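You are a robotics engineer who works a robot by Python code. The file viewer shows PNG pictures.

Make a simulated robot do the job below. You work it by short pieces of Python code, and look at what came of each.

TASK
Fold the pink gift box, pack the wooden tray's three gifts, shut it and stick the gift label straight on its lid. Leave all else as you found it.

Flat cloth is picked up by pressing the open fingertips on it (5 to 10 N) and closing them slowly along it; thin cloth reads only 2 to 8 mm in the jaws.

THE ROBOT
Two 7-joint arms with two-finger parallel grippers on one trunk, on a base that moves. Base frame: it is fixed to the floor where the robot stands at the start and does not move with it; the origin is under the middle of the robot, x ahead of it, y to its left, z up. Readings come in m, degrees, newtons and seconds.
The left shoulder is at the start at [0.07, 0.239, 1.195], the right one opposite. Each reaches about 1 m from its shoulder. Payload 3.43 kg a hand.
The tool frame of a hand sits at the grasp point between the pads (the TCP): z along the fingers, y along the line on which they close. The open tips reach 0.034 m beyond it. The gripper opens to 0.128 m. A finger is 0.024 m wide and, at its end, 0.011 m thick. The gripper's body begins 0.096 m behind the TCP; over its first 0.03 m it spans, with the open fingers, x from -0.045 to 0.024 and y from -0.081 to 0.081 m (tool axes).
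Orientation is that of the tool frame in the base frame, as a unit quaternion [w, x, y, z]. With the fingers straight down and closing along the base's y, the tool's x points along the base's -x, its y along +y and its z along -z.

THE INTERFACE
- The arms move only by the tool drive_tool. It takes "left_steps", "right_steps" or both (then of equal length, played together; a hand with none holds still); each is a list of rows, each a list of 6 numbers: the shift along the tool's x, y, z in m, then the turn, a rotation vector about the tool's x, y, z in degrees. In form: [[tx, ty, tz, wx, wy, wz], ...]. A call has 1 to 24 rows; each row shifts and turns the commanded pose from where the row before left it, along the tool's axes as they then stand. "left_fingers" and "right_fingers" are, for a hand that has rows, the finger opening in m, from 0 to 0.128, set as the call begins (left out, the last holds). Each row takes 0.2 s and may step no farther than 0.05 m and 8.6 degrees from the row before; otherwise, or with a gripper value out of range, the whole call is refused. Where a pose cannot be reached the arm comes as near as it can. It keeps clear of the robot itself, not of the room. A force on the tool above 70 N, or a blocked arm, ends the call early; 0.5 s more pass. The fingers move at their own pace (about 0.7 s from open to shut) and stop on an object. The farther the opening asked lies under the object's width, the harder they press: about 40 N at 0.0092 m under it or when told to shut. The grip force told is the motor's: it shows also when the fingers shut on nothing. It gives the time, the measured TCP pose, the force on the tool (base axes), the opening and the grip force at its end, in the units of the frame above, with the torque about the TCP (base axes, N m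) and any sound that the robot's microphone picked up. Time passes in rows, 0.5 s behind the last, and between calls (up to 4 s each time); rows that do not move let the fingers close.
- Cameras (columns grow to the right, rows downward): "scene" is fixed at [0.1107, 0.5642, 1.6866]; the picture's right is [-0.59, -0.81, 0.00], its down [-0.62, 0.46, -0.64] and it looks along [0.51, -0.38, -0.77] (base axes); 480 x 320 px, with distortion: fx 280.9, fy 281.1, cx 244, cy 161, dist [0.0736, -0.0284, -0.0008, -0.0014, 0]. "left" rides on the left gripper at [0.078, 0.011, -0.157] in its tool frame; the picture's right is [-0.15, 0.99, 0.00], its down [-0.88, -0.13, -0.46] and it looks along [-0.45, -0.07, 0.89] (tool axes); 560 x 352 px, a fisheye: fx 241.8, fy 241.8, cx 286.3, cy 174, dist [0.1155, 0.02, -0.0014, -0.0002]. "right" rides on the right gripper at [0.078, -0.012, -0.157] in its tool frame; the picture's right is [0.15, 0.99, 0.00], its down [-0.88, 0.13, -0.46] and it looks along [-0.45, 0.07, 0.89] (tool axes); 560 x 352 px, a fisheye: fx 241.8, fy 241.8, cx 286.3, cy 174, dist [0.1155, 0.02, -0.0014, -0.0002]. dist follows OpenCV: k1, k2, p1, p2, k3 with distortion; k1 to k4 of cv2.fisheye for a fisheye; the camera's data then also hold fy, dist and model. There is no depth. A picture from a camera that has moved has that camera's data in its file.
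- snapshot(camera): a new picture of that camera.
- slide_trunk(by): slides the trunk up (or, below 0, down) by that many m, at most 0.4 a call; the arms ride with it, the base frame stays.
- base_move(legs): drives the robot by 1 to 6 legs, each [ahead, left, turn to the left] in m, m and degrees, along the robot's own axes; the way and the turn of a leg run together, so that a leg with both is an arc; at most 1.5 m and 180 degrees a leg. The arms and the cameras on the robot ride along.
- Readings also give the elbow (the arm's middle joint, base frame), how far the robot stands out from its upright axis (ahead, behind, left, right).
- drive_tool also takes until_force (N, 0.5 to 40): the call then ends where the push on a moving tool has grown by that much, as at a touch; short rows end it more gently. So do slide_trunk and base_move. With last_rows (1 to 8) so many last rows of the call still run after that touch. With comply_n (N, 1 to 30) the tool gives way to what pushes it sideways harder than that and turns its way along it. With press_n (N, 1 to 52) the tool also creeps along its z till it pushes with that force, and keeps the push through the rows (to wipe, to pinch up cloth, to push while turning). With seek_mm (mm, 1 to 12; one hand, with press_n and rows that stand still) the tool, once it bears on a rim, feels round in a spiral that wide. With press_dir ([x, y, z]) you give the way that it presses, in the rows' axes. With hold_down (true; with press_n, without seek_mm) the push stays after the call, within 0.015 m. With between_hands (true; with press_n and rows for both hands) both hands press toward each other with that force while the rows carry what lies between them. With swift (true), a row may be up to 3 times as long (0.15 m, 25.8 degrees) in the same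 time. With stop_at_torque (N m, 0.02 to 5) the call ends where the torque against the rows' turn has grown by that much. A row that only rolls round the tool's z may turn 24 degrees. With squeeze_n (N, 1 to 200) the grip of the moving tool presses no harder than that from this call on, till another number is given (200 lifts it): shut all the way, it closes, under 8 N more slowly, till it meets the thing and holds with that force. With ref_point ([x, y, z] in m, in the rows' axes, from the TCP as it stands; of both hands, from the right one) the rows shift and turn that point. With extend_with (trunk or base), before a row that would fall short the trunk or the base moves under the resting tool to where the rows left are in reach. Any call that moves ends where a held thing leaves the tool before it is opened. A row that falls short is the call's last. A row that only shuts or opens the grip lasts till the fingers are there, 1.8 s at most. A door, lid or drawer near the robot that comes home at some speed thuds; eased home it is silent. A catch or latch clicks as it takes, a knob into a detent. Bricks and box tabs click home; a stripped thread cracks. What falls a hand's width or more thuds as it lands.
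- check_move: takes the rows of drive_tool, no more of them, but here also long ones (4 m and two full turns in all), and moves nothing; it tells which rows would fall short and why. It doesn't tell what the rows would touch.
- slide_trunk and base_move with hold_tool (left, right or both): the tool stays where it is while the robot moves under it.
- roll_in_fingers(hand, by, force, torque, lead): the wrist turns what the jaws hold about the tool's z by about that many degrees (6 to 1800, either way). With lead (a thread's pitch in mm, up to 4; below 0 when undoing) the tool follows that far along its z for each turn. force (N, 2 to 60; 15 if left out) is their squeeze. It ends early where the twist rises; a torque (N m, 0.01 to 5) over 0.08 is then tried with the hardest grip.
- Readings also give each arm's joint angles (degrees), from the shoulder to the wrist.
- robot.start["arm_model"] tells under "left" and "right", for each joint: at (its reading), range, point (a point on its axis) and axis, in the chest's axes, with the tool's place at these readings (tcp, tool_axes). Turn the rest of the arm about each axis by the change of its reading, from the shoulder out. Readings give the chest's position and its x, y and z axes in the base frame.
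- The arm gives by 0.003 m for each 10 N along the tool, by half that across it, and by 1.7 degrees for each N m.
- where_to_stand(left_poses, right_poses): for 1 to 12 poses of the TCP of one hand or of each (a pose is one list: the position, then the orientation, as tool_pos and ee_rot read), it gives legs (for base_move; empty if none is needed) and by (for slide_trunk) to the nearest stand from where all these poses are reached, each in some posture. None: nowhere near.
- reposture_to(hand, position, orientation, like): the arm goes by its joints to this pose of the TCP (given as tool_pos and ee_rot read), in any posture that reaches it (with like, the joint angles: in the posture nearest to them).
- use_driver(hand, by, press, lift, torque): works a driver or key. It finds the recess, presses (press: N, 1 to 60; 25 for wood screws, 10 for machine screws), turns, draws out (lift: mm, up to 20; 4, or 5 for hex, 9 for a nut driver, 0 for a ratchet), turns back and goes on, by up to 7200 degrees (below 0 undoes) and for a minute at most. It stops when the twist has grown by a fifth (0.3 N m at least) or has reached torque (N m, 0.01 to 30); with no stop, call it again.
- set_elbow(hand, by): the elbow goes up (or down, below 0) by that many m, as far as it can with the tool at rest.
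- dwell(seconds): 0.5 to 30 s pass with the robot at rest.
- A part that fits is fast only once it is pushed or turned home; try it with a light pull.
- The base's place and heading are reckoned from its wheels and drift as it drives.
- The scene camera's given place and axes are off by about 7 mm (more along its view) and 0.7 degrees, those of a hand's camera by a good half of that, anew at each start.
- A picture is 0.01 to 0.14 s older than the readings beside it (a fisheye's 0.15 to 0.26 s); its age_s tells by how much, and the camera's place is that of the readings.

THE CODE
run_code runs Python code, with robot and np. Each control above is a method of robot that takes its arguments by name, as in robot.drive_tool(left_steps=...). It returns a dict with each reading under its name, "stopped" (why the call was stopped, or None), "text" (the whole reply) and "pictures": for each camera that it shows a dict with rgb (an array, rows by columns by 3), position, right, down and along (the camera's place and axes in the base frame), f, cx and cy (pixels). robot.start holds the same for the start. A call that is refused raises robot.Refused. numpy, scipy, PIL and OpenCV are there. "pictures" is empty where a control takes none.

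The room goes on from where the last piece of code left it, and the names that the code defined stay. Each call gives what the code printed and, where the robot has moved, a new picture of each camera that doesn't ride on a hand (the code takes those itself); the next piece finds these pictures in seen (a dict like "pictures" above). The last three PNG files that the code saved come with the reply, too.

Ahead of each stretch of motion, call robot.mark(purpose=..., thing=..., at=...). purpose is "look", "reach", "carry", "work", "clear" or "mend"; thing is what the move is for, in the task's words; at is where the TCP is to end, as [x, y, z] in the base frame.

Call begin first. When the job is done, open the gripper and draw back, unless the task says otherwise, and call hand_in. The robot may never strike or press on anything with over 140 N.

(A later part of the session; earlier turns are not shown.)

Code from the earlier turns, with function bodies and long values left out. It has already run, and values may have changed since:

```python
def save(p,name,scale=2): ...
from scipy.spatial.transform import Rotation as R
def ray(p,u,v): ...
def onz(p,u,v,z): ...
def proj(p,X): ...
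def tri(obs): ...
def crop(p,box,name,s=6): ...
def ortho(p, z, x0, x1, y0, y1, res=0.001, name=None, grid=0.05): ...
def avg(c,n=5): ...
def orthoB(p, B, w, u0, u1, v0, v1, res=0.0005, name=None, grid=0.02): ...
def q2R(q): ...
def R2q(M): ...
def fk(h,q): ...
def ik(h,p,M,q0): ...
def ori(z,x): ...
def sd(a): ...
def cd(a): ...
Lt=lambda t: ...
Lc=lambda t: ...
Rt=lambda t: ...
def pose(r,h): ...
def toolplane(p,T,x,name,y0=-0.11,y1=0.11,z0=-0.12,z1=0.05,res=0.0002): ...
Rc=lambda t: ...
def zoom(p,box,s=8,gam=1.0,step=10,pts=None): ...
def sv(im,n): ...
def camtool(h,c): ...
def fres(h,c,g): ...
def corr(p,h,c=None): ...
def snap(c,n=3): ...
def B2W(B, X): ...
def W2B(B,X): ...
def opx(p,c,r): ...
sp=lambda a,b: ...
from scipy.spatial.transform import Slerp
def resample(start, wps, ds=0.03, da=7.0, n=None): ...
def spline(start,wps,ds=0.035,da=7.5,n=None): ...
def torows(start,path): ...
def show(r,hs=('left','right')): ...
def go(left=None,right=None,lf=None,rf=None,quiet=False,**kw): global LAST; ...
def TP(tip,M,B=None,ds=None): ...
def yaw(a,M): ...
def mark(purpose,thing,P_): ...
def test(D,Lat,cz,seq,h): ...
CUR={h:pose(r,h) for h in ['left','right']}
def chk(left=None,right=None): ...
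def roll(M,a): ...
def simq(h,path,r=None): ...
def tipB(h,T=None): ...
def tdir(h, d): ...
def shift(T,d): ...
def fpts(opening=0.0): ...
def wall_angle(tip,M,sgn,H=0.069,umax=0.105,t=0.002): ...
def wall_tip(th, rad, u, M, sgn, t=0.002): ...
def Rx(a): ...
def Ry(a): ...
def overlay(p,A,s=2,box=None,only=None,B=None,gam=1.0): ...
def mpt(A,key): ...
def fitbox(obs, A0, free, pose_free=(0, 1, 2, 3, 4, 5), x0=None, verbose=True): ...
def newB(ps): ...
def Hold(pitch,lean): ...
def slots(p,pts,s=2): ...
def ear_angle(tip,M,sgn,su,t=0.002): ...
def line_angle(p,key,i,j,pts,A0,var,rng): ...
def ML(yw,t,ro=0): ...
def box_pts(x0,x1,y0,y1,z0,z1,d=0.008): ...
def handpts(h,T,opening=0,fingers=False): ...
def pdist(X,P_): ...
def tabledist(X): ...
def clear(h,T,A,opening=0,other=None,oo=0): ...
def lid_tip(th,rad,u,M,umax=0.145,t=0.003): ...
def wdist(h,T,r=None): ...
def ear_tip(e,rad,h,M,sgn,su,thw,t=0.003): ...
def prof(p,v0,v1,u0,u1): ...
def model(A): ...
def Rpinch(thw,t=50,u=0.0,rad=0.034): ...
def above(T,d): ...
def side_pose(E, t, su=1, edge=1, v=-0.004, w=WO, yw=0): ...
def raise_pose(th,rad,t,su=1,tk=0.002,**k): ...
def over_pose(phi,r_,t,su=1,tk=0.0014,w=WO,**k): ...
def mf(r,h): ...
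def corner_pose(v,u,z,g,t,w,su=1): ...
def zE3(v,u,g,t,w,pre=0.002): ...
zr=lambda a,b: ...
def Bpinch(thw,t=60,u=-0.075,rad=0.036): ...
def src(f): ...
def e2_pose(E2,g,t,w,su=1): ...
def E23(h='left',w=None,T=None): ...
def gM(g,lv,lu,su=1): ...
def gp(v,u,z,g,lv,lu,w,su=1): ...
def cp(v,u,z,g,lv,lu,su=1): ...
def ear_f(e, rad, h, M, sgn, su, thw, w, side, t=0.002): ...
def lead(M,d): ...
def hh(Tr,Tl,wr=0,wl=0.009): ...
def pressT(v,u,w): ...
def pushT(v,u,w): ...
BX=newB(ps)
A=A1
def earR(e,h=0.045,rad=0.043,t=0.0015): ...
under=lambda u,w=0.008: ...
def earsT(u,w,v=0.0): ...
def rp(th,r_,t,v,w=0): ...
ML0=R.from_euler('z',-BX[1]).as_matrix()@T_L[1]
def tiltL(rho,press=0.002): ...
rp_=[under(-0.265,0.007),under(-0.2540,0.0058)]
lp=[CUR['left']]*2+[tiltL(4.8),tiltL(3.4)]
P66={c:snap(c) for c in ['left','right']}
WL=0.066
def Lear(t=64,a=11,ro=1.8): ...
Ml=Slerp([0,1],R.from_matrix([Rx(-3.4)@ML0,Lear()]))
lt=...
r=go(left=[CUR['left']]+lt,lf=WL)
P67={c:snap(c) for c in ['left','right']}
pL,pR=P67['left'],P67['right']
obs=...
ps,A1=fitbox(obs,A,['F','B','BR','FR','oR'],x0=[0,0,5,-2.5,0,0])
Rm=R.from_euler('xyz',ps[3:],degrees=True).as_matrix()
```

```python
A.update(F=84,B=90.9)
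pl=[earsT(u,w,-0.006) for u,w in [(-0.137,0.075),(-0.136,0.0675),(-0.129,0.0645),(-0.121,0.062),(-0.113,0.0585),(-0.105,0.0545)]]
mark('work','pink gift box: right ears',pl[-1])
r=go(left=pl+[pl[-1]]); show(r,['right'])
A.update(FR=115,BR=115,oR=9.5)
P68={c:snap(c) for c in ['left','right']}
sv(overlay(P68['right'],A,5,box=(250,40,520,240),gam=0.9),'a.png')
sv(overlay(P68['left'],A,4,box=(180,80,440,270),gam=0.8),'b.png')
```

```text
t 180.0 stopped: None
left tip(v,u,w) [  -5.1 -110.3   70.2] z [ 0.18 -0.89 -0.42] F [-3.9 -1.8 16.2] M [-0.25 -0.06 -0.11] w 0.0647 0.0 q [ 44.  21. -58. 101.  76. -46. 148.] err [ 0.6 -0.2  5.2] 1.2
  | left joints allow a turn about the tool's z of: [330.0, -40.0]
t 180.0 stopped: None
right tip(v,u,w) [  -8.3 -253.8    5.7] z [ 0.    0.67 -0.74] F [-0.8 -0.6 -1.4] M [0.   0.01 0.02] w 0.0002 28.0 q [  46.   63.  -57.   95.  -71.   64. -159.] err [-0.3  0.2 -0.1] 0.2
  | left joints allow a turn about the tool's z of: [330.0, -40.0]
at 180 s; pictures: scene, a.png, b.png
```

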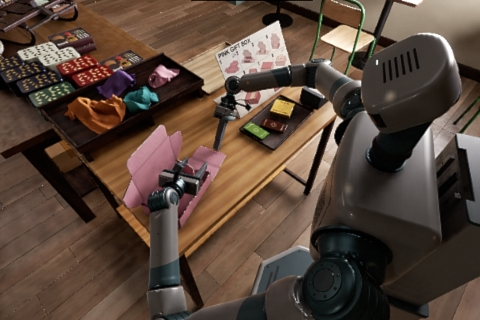

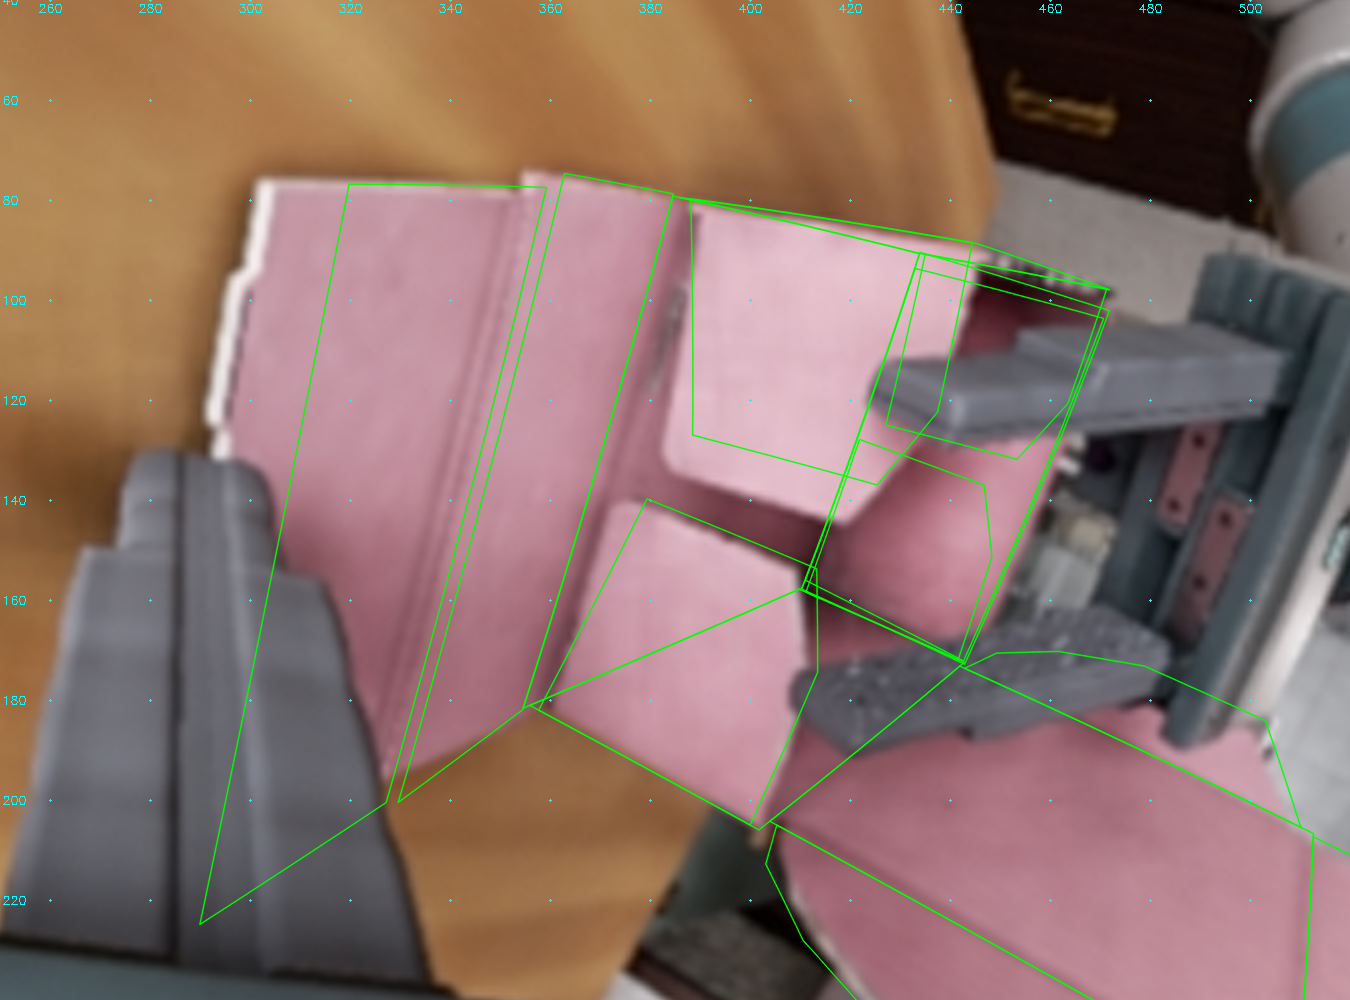

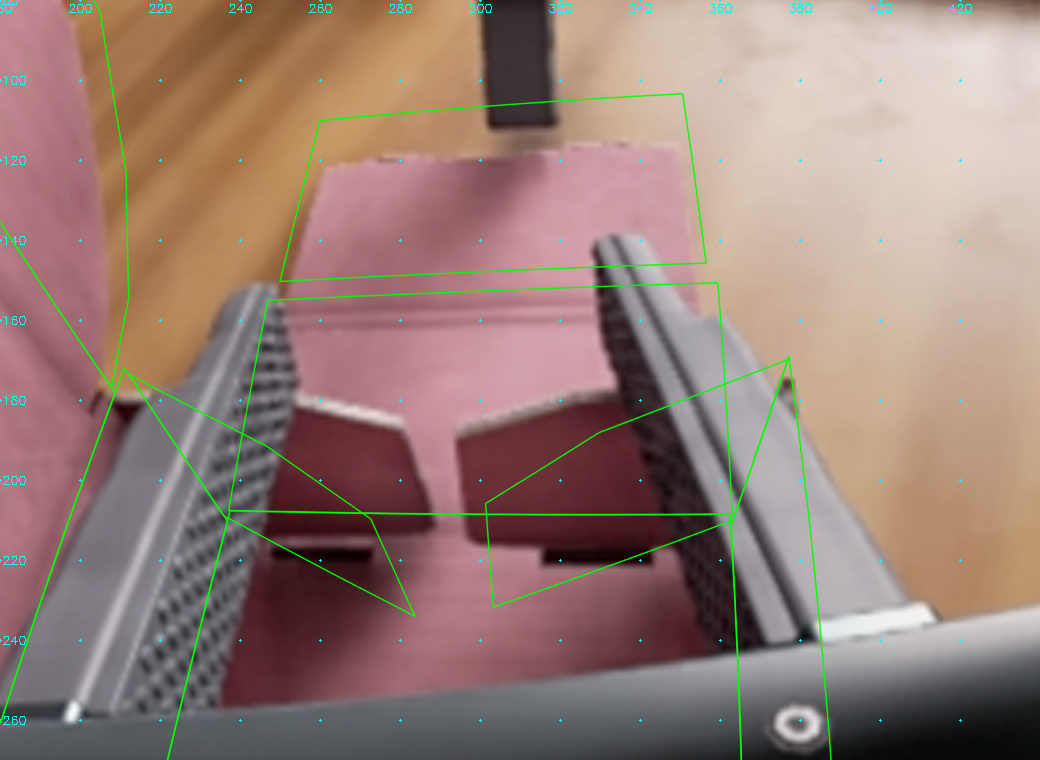

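```python
pL,pR=snap('left',6),snap('right',6)
obs=[(pR,('iR',3),303,76.5),(pR,('oR',3),355.5,75),(pR,('oR',2),327,194.5),(pR,('FR',2),419,144.5),(pR,('BR',2),409.5,154),(pR,('F',3),445.5,91),(pR,('B',3),403.5,205),(pR,('F',2),471.5,98),(pR,(0.0672,0.0988,0),443,172),
 (pL,('iR',3),349.5,117),(pL,('iR',2),261,122),(pL,('FR',2),294.3,188),(pL,('BR',2),280.5,186.5),(pL,('F',3),377.5,175.5),(pL,('B',3),205,179),
 (pL,(-.0505,-.1005,0),343,219.5),(pL,(-.0225,-.1005,0),315.3,219.3),(pL,(.0225,-.1005,0),273,218.7),(pL,(.0505,-.1005,0),248,218.5)]
A.update(FR=90,BR=90,oR=1)
ps,A1=fitbox(obs,A,['F','B','BR','FR','oR'],pose_free=(0,1,5))
print(W2B(BX,tri([(pR,303,76.5),(pL,349.5,117)])[0]))
sv(zoom(pR,(270,60,340,150),12,gam=0.9),'a.png')
sv(zoom(pL,(250,95,360,135),11,gam=0.9),'b.png')
```

```text
pose [0.6 7.1 0.  0.  0.  0.4] {'F': 84.1, 'B': 89.8, 'BR': 88.1, 'FR': 93.2, 'oR': 1.7} res [  0.2  -0.5   1.4   0.3  -0.5   1.7   0.3  -0.3  -0.7  -0.    0.7  -0.5
  -0.3   0.9   0.8  -0.1 -32.  -14.9  -0.6   0.2  -0.    1.2  -0.2  -0.1
  -0.5   0.1  -1.4   0.1   0.8  -0.4   0.6  -0.1   0.4   0.1  -0.    0.3
   0.1  -0.1]
[-0.06063809 -0.24654814  0.00318963]
at 180 s; pictures: a.png, b.png
```

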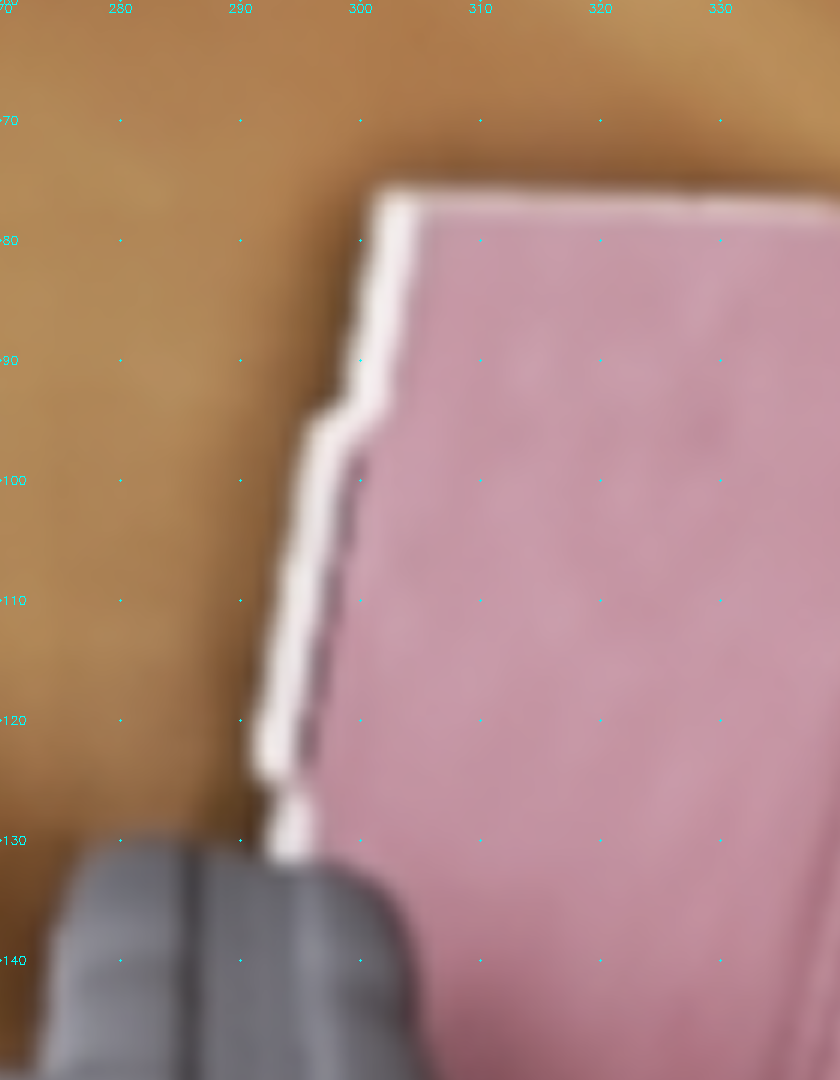

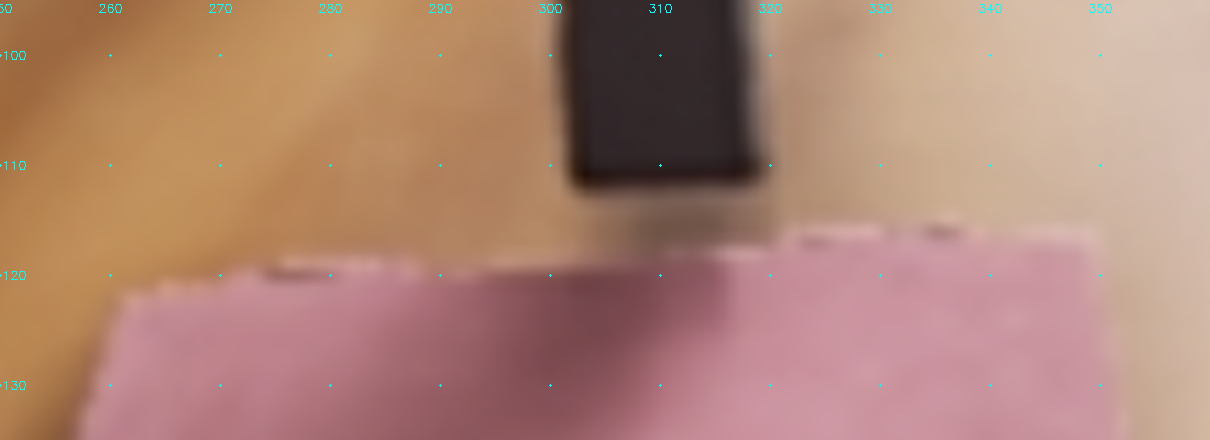

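```python
BX=newB(ps); A=A1
def edgeT(ue,w,t=0,v=-0.008):
    # back face of the inner finger passes through |u|=ue at the tip height w
    M=Rt(t); return TP(np.array([v,-ue,w])+np.array([0,-cd(t),-sd(t)])*0.011,M)
print(tipB('right'))
pr=spline(CUR['right'],[TP(np.array([-0.008,-0.269,0.008]),Rt(30)),TP(np.array([-0.008,-0.273,0.005]),Rt(10)),edgeT(0.259,-0.0012)],da=8)+[edgeT(0.254,-0.0015),edgeT(0.2505,-0.0015)]
for p in pr: print(np.round(tipB('right',p)*1000),clear('right',p,A,0,CUR['left'],WL))
chk(right=pr)
mark('mend','pink gift box: right side flap',pr[-1])
r=go(right=pr+[pr[-1]]*2); show(r,['left'])
P69={c:snap(c) for c in ['left','right']}
sv(zoom(P69['right'],(250,60,380,170),9,gam=0.9),'a.png')
sv(zoom(P69['left'],(250,80,360,135),11,gam=0.7),'b.png')
```

```text
[-0.01065112 -0.26099195  0.0058    ]
[  -9. -266.    8.] body: table 74 wR 126 iR 141 | fing: table 4 iR 11 oR 80 | hands 143
[  -8. -270.    8.] body: table 90 wR 112 iR 142 | fing: table 5 iR 12 oR 83 | hands 147
[  -8. -272.    6.] body: wR 96 table 104 iR 139 | fing: table 5 iR 11 oR 84 | hands 146
[  -8. -273.    5.] body: wR 81 table 116 iR 137 | fing: table 5 iR 10 oR 84 | hands 129
[  -8. -273.    4.] body: wR 65 lid 122 table 127 | fing: table 5 iR 9 oR 84 | hands 111
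[  -8. -270.   -1.] body: wR 49 lid 104 BR 111 | fing: table 1 iR 6 oR 81 | hands 88
[  -8. -265.   -1.] body: wR 45 lid 99 BR 107 | fing: iR 1 table 1 oR 76 | hands 84
[  -8. -262.   -1.] body: wR 43 lid 96 BR 104 | fing: iR 0 table 1 oR 73 | hands 81
every row is in reach
t 182.5 stopped: None
right tip(v,u,w) [  -9.6 -260.9   -1.1] z [-0. -0. -1.] F [ 0.1 -2.1 -0.3] M [-0.04 -0.02 -0.02] w 0.0002 27.7 q [  63.   50.  -72.  107. -107.   92. -123.] err [-1.6  0.7  0.4] 0.2
  | left_mean force: [-2.75, -3.37, 15.83]
  | right_mean force: [1.01, -0.88, 0.03]
  | right joints allow a turn about the tool's z of: [300.0, -50.0]
t 182.5 stopped: None
left tip(v,u,w) [  -6.6 -116.9   70. ] z [ 0.17 -0.89 -0.42] F [-4.  -0.1 16.2] M [-0.26 -0.03 -0.1 ] w 0.0647 0.1 q [ 44.  21. -58. 101.  76. -46. 148.] err [0.6 0.2 5.1] 1.1
  | left_mean force: [-2.75, -3.37, 15.83]
  | right_mean force: [1.01, -0.88, 0.03]
  | right joints allow a turn about the tool's z of: [300.0, -50.0]
at 183 s; pictures: scene, a.png, b.png
```

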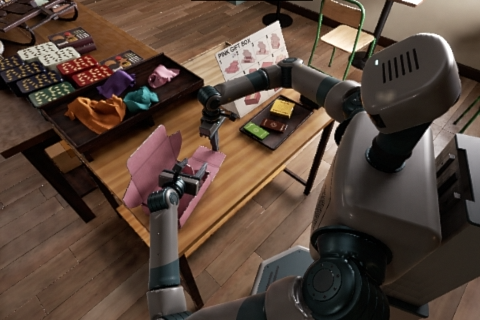

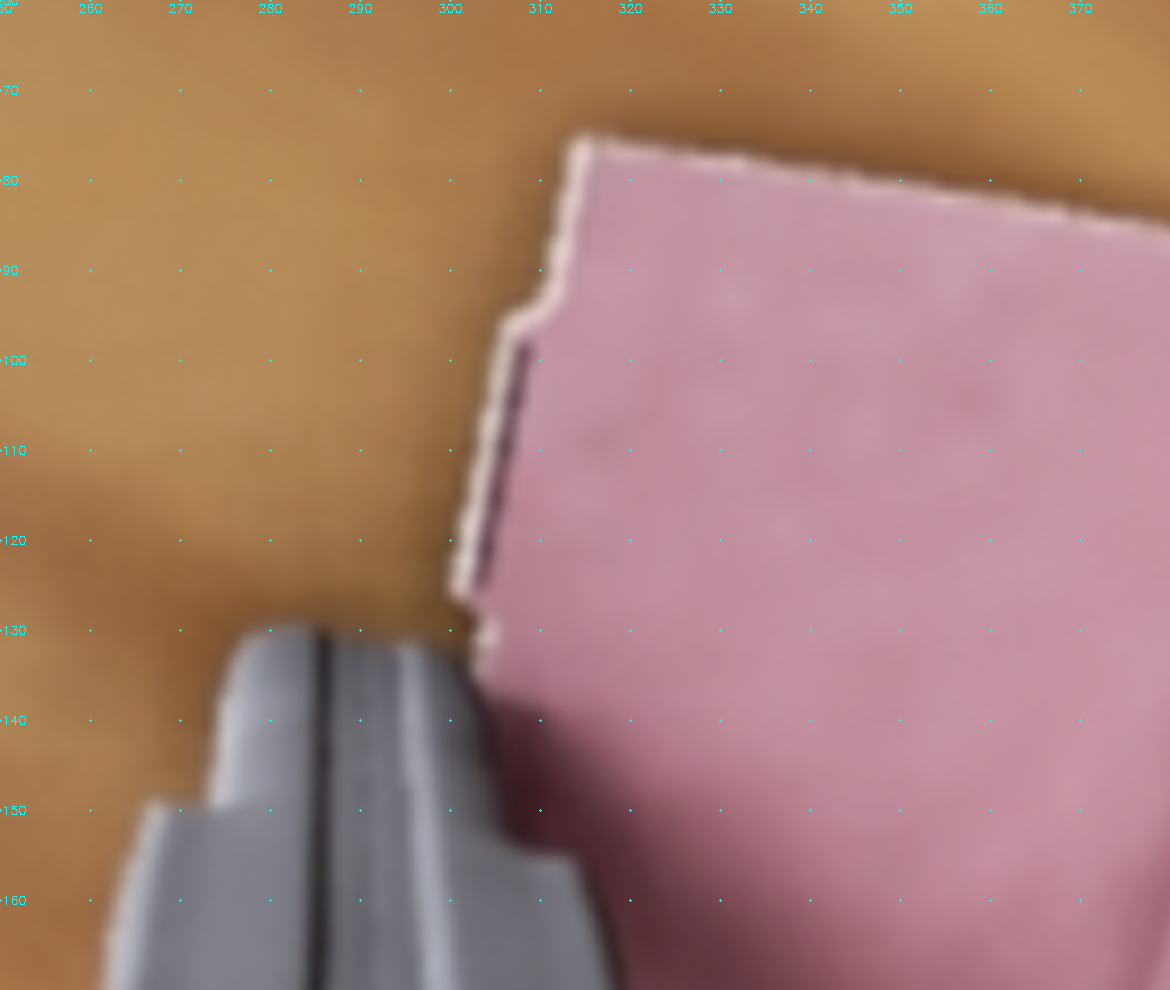

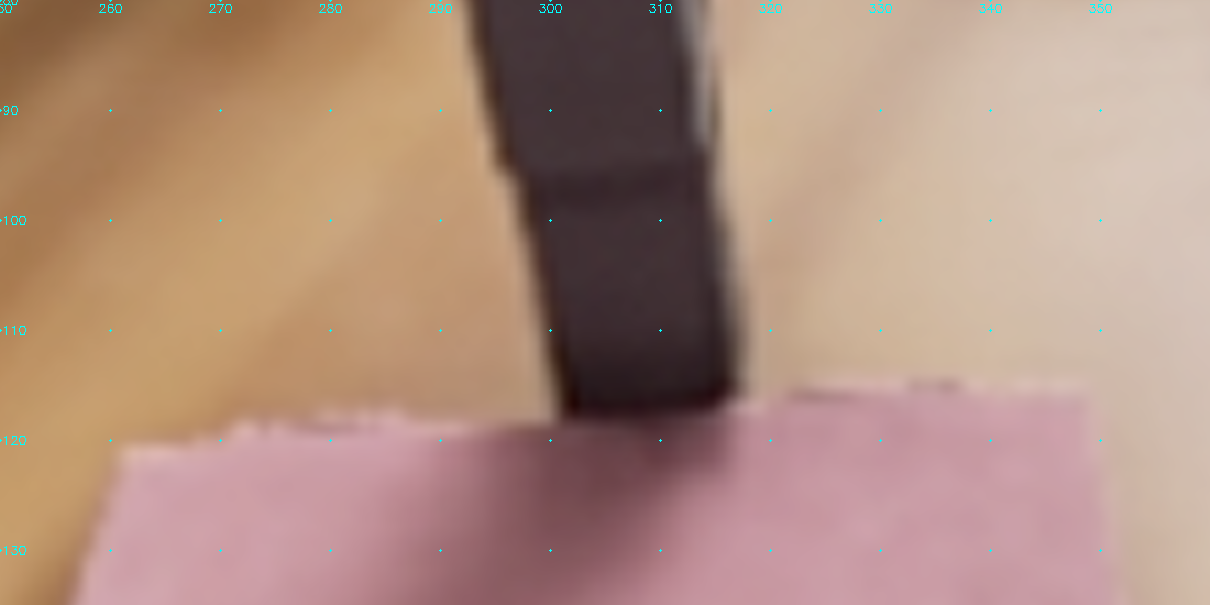

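```python
def arcE(th,pre,d=0.0,t=0,v=-0.008): return edgeT(0.2505-pre-0.146*(cd(1.7)-cd(th)),-0.0015+0.146*(sd(th)-sd(1.7))-d,t,v)
pr=[arcE(1.7,0.0025),arcE(3,0.003),arcE(7,0.003),arcE(13,0.003,0,2),arcE(20,0.0025,0,4),arcE(27,0.002,0,7)]
mark('work','pink gift box: right side flap',pr[-1])
r=go(right=pr); show(r,['left'])
A['oR']=27
P70={c:snap(c) for c in ['left','right']}
sv(overlay(P70['right'],A,3,box=(200,0,560,260),gam=0.9),'a.png')
sv(overlay(P70['left'],A,4,box=(180,0,440,260),gam=0.8),'b.png')
```

```text
t 184.3 stopped: None
right tip(v,u,w) [  -9.3 -243.6   59.6] z [ 0.    0.12 -0.99] F [ 0.1 -1.2  0. ] M [-0.05 -0.01  0.01] w 0.0002 28.1 q [  66.   52.  -67.  109.  -99.   92. -123.] err [-1.3  0.   0.4] 0.1
  | right joints allow a turn about the tool's z of: [300.0, -50.0]
t 184.3 stopped: None
left tip(v,u,w) [  -7.  -117.4   69.7] z [ 0.17 -0.89 -0.42] F [-1.9 -1.7 15.8] M [-0.27 -0.07 -0.05] w 0.0651 0.1 q [ 44.  21. -58. 101.  76. -46. 148.] err [ 0.2 -0.3  4.8] 1.1
  | right joints allow a turn about the tool's z of: [300.0, -50.0]
at 184 s; pictures: scene, a.png, b.png
```

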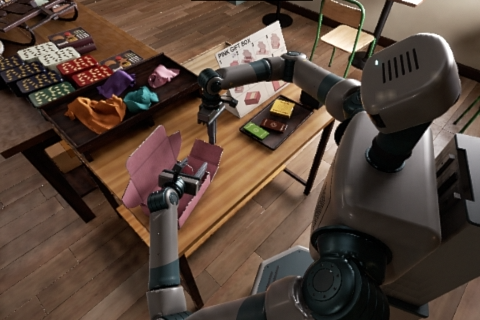

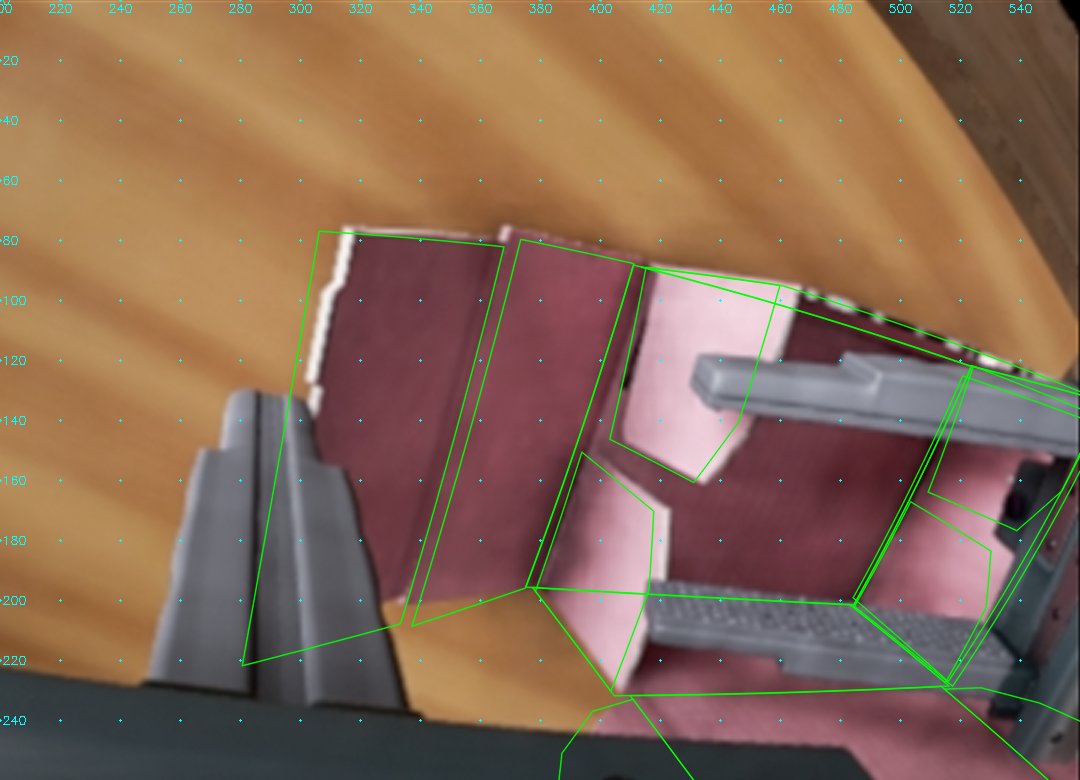

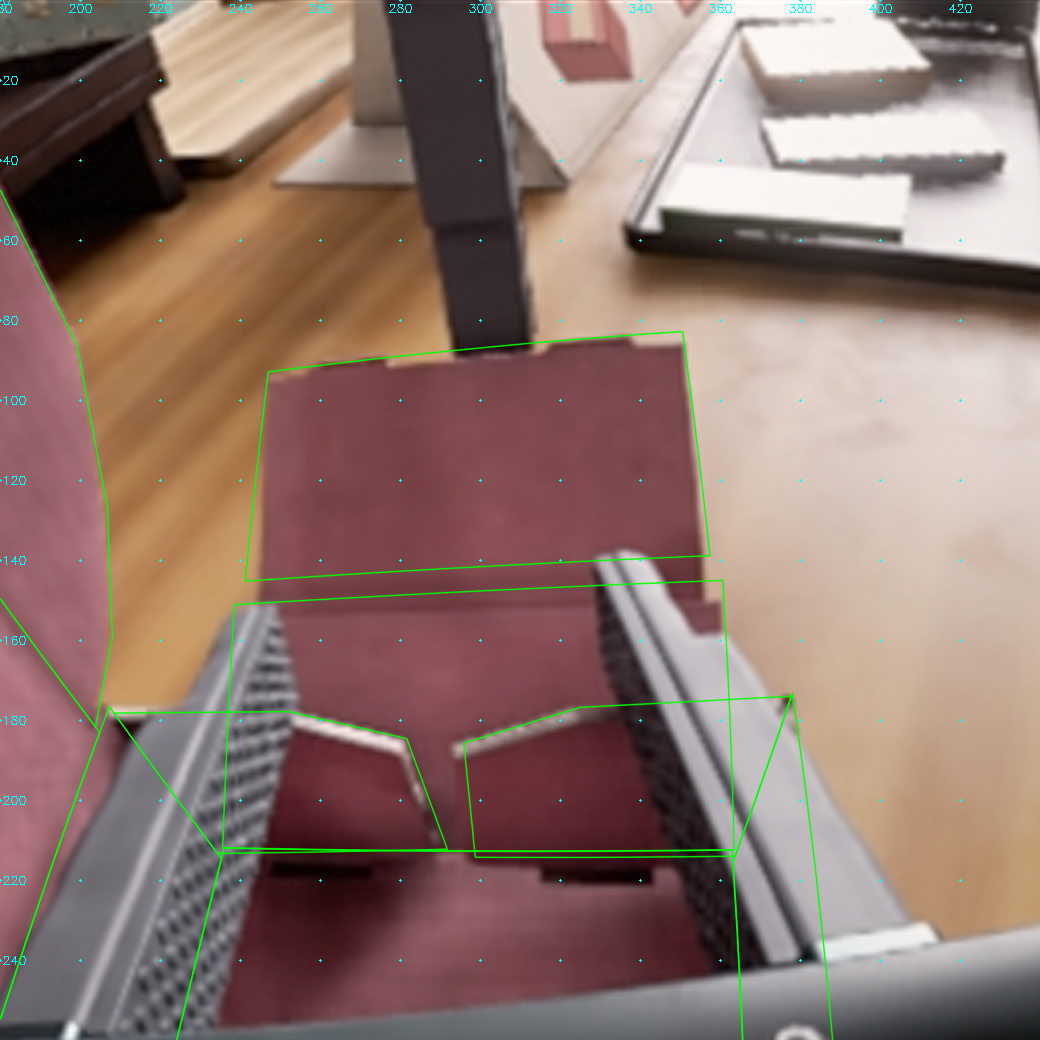

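```python
pr=[rp(th,r_,t,v) for th,r_,t,v in [(32,0.137,13,-0.009),(40,0.134,19,-0.012),(49,0.132,24,-0.016),(57,0.130,27,-0.02),(64,0.129,29,-0.024)]]
print(tipB('left')-0.011*0*Lear()[:,0])
cL=tipB('left')+0.011*(R.from_euler('z',-BX[1]).as_matrix()@CUR['left'][1])[:,0]*-1
print(cL)
L0=CUR['left']
def shB(T,d): return (T[0]+R.from_euler('z',BX[1]).as_matrix()@np.array(d,float),T[1])
lp=[shB(L0,[0,0.004*k,0.0007*k]) for k in (1,2,3)]
print(clear('left',lp[-1],dict(A,oR=64,FR=110,BR=110),WL,pr[-1],0)); print(clear('right',pr[-1],dict(A,oR=64),0))
r=go(left=lp,right=pr)
A.update(oR=60,iR=10,aR=4,FR=108,BR=108)
P71={c:snap(c) for c in ['left','right']}
sv(overlay(P71['right'],A,3,box=(200,0,560,260),gam=0.9),'a.png')
sv(overlay(P71['left'],A,4,box=(180,0,440,260),gam=0.8),'b.png')
```

```text
[-0.007212   -0.11683654  0.06438186]
[-0.00748479 -0.11201217  0.0545    ]
body: F 13 lid 24 B 31 | fing: FR 0 BR 0 F 12 | hands 62
body: wR 92 tuck 93 lid 106 | fing: iR 1 oR 58 FR 78 | 
t 186.3 stopped: None
left tip(v,u,w) [  -6.3 -104.6   70.4] z [ 0.17 -0.89 -0.42] F [-0.1 -0.9 10.5] M [-0.16 -0.01 -0.03] w 0.0658 0.2 q [ 44.  22. -58. 102.  77. -46. 148.] err [0.8 0.4 3.5] 0.9
right tip(v,u,w) [ -22.4 -173.9  107.7] z [ 0.    0.48 -0.88] F [ 0.9 -0.4  1.1] M [-0.02  0.   -0.01] w 0.0002 28.1 q [  62.   55.  -58.  112.  -86.   79. -125.] err [ 1.5  0.8 -0.9] 0.5
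  | left joints allow a turn about the tool's z of: [320.0, -40.0]
  | right joints allow a turn about the tool's z of: [300.0, -40.0]
at 186 s; pictures: scene, a.png, b.png
```

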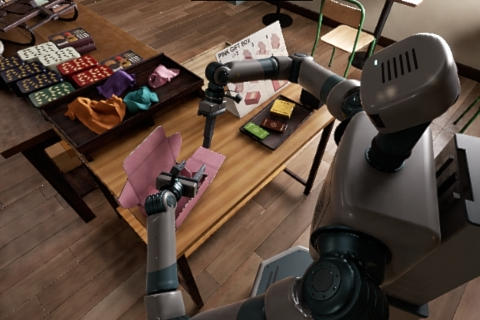

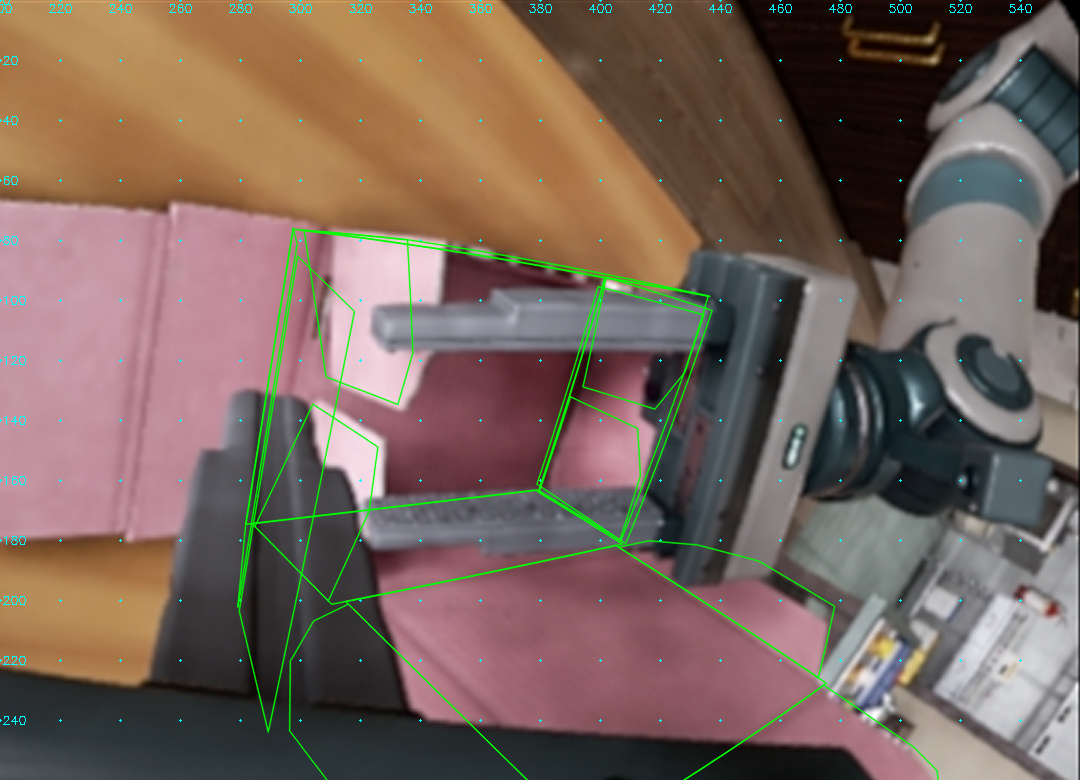

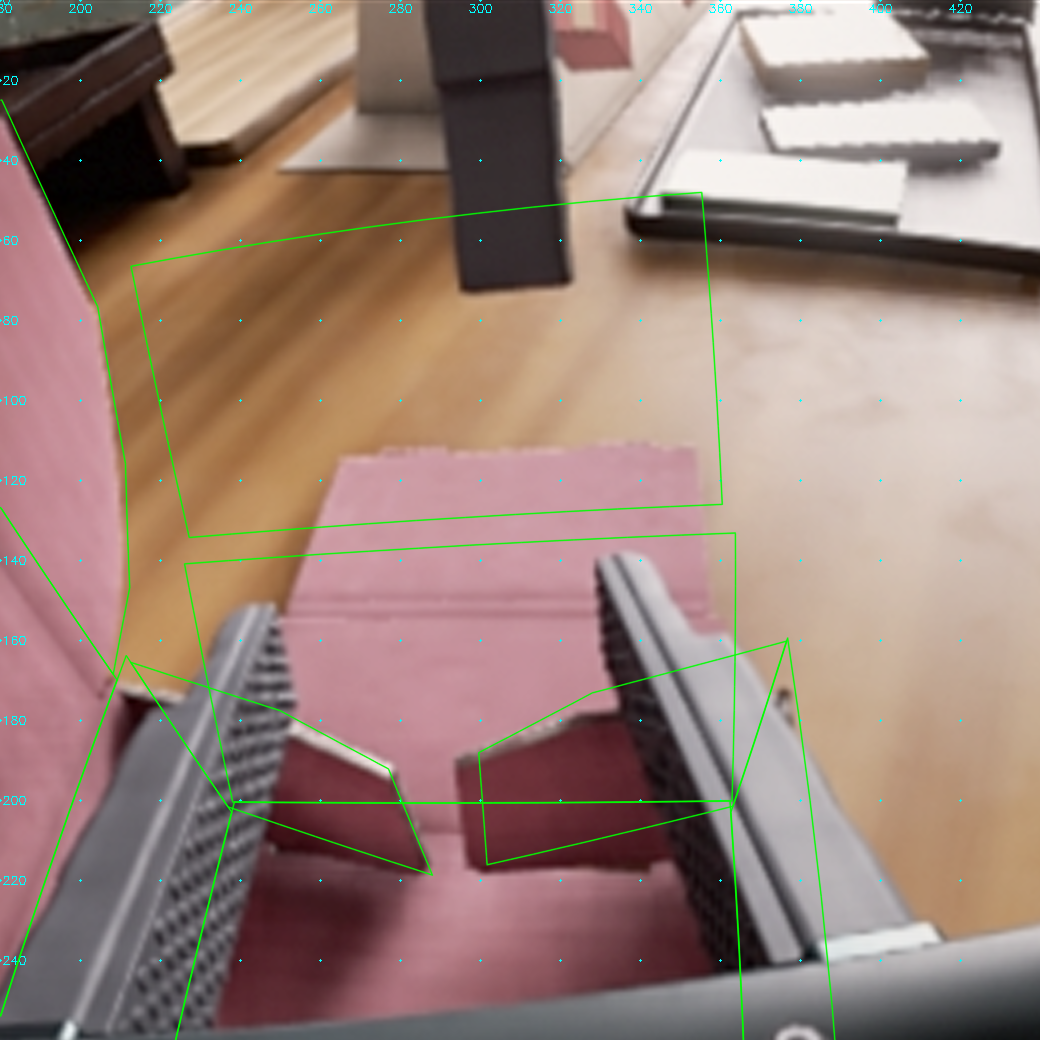

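```python
import inspect
P72={c:snap(c,'P72_'+c) for c in ['scene','left','right']}
print(BX)
print(A)
print(CUR)
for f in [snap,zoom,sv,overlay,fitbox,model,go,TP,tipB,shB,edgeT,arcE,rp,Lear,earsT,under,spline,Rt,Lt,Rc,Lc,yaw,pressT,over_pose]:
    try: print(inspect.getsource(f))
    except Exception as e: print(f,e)
```

```text
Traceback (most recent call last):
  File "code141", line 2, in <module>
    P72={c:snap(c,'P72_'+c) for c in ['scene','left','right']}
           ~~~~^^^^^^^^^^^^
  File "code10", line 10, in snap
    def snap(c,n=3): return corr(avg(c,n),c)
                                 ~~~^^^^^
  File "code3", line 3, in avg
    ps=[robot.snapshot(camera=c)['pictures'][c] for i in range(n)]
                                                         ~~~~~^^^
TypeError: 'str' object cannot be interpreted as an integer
at 186 s; pictures: none, as the robot has not moved
```

```python
P72={c:snap(c,4) for c in ['scene','left','right']}
print(BX)
print(A)
print(CUR)
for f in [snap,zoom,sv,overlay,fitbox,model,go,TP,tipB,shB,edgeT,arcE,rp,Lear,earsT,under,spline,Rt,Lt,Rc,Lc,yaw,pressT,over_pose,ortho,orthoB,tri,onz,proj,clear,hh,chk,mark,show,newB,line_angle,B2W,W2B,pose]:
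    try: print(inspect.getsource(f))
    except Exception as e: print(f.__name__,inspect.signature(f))
for c in P72:
    sv(zoom(P72[c],(0,0,P72[c]['rgb'].shape[1],P72[c]['rgb'].shape[0]),2),c+'.png')
```

```text
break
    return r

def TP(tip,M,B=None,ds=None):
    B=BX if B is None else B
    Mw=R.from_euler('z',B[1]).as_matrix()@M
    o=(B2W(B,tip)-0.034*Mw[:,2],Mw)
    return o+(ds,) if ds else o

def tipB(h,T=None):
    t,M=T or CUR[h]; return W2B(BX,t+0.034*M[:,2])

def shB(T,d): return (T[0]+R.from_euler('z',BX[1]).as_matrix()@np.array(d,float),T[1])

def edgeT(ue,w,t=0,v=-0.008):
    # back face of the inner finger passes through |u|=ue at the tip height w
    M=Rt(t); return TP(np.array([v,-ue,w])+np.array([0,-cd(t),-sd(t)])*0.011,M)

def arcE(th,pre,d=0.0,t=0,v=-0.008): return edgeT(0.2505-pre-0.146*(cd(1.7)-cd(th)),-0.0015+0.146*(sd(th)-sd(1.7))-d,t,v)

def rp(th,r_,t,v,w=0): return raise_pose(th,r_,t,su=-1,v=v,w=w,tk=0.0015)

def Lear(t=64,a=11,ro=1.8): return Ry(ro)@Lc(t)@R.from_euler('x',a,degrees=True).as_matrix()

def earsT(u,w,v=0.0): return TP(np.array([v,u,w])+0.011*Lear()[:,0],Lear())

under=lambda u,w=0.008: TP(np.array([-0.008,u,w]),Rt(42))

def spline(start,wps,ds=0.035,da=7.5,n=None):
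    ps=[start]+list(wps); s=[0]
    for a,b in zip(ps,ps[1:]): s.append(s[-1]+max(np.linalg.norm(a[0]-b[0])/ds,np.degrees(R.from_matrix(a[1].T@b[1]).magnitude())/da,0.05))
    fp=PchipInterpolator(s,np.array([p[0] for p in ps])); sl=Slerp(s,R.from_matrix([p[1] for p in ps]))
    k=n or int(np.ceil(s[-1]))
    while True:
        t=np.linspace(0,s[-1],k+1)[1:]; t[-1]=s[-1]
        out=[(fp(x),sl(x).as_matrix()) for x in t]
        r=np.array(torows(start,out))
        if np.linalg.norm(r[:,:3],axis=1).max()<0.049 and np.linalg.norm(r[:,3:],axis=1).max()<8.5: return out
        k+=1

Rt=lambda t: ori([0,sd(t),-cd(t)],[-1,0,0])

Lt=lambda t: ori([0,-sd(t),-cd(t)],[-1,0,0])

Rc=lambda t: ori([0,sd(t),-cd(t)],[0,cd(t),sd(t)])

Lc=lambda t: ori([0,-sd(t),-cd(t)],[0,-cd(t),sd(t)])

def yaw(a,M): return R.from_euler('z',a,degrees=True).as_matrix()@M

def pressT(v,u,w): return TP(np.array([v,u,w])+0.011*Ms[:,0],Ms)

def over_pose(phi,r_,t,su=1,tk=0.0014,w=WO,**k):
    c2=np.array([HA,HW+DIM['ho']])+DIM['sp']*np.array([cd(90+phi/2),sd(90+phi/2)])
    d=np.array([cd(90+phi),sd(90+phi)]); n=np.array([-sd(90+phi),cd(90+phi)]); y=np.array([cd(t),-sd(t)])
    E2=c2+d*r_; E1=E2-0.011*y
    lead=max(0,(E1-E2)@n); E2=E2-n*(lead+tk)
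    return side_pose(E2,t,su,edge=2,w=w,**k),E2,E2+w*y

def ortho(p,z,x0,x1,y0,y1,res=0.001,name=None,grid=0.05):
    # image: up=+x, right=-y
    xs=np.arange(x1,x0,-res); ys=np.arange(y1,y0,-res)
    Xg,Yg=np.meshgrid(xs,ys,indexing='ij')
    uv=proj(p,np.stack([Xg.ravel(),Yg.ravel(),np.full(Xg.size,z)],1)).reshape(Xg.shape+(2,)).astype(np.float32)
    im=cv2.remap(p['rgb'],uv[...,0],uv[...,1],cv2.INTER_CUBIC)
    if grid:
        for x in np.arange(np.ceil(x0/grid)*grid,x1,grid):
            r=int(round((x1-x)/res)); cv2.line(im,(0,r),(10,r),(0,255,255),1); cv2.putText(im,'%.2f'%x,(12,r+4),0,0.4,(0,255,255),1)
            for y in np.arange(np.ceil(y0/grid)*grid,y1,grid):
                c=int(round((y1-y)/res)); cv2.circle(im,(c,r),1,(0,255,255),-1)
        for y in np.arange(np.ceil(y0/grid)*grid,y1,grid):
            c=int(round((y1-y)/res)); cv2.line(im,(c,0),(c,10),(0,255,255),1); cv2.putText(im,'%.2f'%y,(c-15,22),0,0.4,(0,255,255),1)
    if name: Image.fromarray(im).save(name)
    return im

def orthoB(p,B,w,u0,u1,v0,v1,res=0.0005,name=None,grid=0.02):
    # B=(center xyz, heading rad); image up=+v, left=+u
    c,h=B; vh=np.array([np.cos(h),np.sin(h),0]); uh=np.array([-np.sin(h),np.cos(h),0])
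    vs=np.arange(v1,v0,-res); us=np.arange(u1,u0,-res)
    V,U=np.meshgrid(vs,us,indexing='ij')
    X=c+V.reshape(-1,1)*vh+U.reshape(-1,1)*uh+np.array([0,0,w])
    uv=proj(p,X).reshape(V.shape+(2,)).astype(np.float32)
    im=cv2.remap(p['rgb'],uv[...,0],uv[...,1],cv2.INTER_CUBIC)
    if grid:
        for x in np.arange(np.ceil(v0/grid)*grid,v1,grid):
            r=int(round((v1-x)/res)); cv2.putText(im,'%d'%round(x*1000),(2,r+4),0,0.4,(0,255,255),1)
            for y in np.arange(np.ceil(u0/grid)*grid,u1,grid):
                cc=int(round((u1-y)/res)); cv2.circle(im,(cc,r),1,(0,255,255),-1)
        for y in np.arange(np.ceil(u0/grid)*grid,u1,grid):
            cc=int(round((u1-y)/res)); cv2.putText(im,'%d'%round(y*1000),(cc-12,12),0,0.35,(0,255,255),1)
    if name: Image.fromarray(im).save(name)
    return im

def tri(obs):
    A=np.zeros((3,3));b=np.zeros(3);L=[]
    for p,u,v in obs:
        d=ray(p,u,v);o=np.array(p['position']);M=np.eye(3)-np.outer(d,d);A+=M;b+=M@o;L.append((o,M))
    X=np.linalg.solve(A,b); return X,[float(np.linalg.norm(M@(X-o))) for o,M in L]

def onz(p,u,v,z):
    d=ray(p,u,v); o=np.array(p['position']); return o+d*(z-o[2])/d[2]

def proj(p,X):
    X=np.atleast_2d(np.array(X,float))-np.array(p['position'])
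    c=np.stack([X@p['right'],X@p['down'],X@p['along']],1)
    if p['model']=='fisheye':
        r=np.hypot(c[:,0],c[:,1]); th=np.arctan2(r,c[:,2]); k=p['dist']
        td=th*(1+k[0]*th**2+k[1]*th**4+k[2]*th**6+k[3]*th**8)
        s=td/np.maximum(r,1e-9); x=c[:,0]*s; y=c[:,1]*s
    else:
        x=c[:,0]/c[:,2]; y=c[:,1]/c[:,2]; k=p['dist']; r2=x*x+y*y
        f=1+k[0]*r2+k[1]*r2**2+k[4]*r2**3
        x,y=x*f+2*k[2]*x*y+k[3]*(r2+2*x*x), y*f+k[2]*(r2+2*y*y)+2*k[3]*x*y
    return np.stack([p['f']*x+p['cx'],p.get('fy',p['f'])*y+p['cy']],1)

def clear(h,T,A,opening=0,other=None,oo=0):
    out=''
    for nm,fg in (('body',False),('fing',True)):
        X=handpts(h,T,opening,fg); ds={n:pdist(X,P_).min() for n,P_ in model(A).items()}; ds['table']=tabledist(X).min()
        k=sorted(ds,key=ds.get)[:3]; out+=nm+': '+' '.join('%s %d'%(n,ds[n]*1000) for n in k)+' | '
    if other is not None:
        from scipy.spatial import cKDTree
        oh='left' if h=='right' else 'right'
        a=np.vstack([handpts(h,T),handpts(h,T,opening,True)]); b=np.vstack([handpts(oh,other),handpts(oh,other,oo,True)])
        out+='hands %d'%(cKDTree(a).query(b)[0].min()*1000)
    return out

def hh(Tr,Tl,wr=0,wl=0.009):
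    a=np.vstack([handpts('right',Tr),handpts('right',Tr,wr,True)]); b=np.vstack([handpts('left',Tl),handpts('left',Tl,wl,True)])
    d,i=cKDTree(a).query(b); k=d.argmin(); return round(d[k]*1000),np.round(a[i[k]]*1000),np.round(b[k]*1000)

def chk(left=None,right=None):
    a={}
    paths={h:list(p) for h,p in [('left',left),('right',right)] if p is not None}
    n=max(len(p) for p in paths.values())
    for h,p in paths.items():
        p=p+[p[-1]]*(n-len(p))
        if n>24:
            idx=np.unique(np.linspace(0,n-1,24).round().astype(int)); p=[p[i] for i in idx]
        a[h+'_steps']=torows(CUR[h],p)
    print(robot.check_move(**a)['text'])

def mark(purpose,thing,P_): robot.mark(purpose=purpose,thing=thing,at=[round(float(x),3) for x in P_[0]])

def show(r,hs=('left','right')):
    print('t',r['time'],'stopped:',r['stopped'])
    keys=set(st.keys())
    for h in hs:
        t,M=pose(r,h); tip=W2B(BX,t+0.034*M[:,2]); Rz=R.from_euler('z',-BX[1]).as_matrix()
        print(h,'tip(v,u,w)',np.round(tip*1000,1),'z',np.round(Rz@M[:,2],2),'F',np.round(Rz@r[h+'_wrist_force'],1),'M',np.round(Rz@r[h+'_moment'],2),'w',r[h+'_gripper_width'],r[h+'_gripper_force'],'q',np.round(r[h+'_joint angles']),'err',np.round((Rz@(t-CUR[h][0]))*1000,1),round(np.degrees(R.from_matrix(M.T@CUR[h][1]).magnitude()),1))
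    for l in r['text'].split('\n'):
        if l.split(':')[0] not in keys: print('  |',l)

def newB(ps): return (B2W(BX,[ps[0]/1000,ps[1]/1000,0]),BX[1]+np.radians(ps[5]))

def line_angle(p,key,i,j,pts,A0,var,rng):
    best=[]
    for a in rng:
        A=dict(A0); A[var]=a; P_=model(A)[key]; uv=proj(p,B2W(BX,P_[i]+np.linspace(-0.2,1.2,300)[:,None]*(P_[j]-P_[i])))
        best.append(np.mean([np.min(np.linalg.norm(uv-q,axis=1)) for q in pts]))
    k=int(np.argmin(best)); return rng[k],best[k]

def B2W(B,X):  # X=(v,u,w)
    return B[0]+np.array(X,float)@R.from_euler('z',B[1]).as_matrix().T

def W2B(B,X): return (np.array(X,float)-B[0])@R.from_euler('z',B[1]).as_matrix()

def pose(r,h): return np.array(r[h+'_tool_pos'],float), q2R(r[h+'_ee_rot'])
at 186 s; pictures: scene.png, left.png, right.png
```

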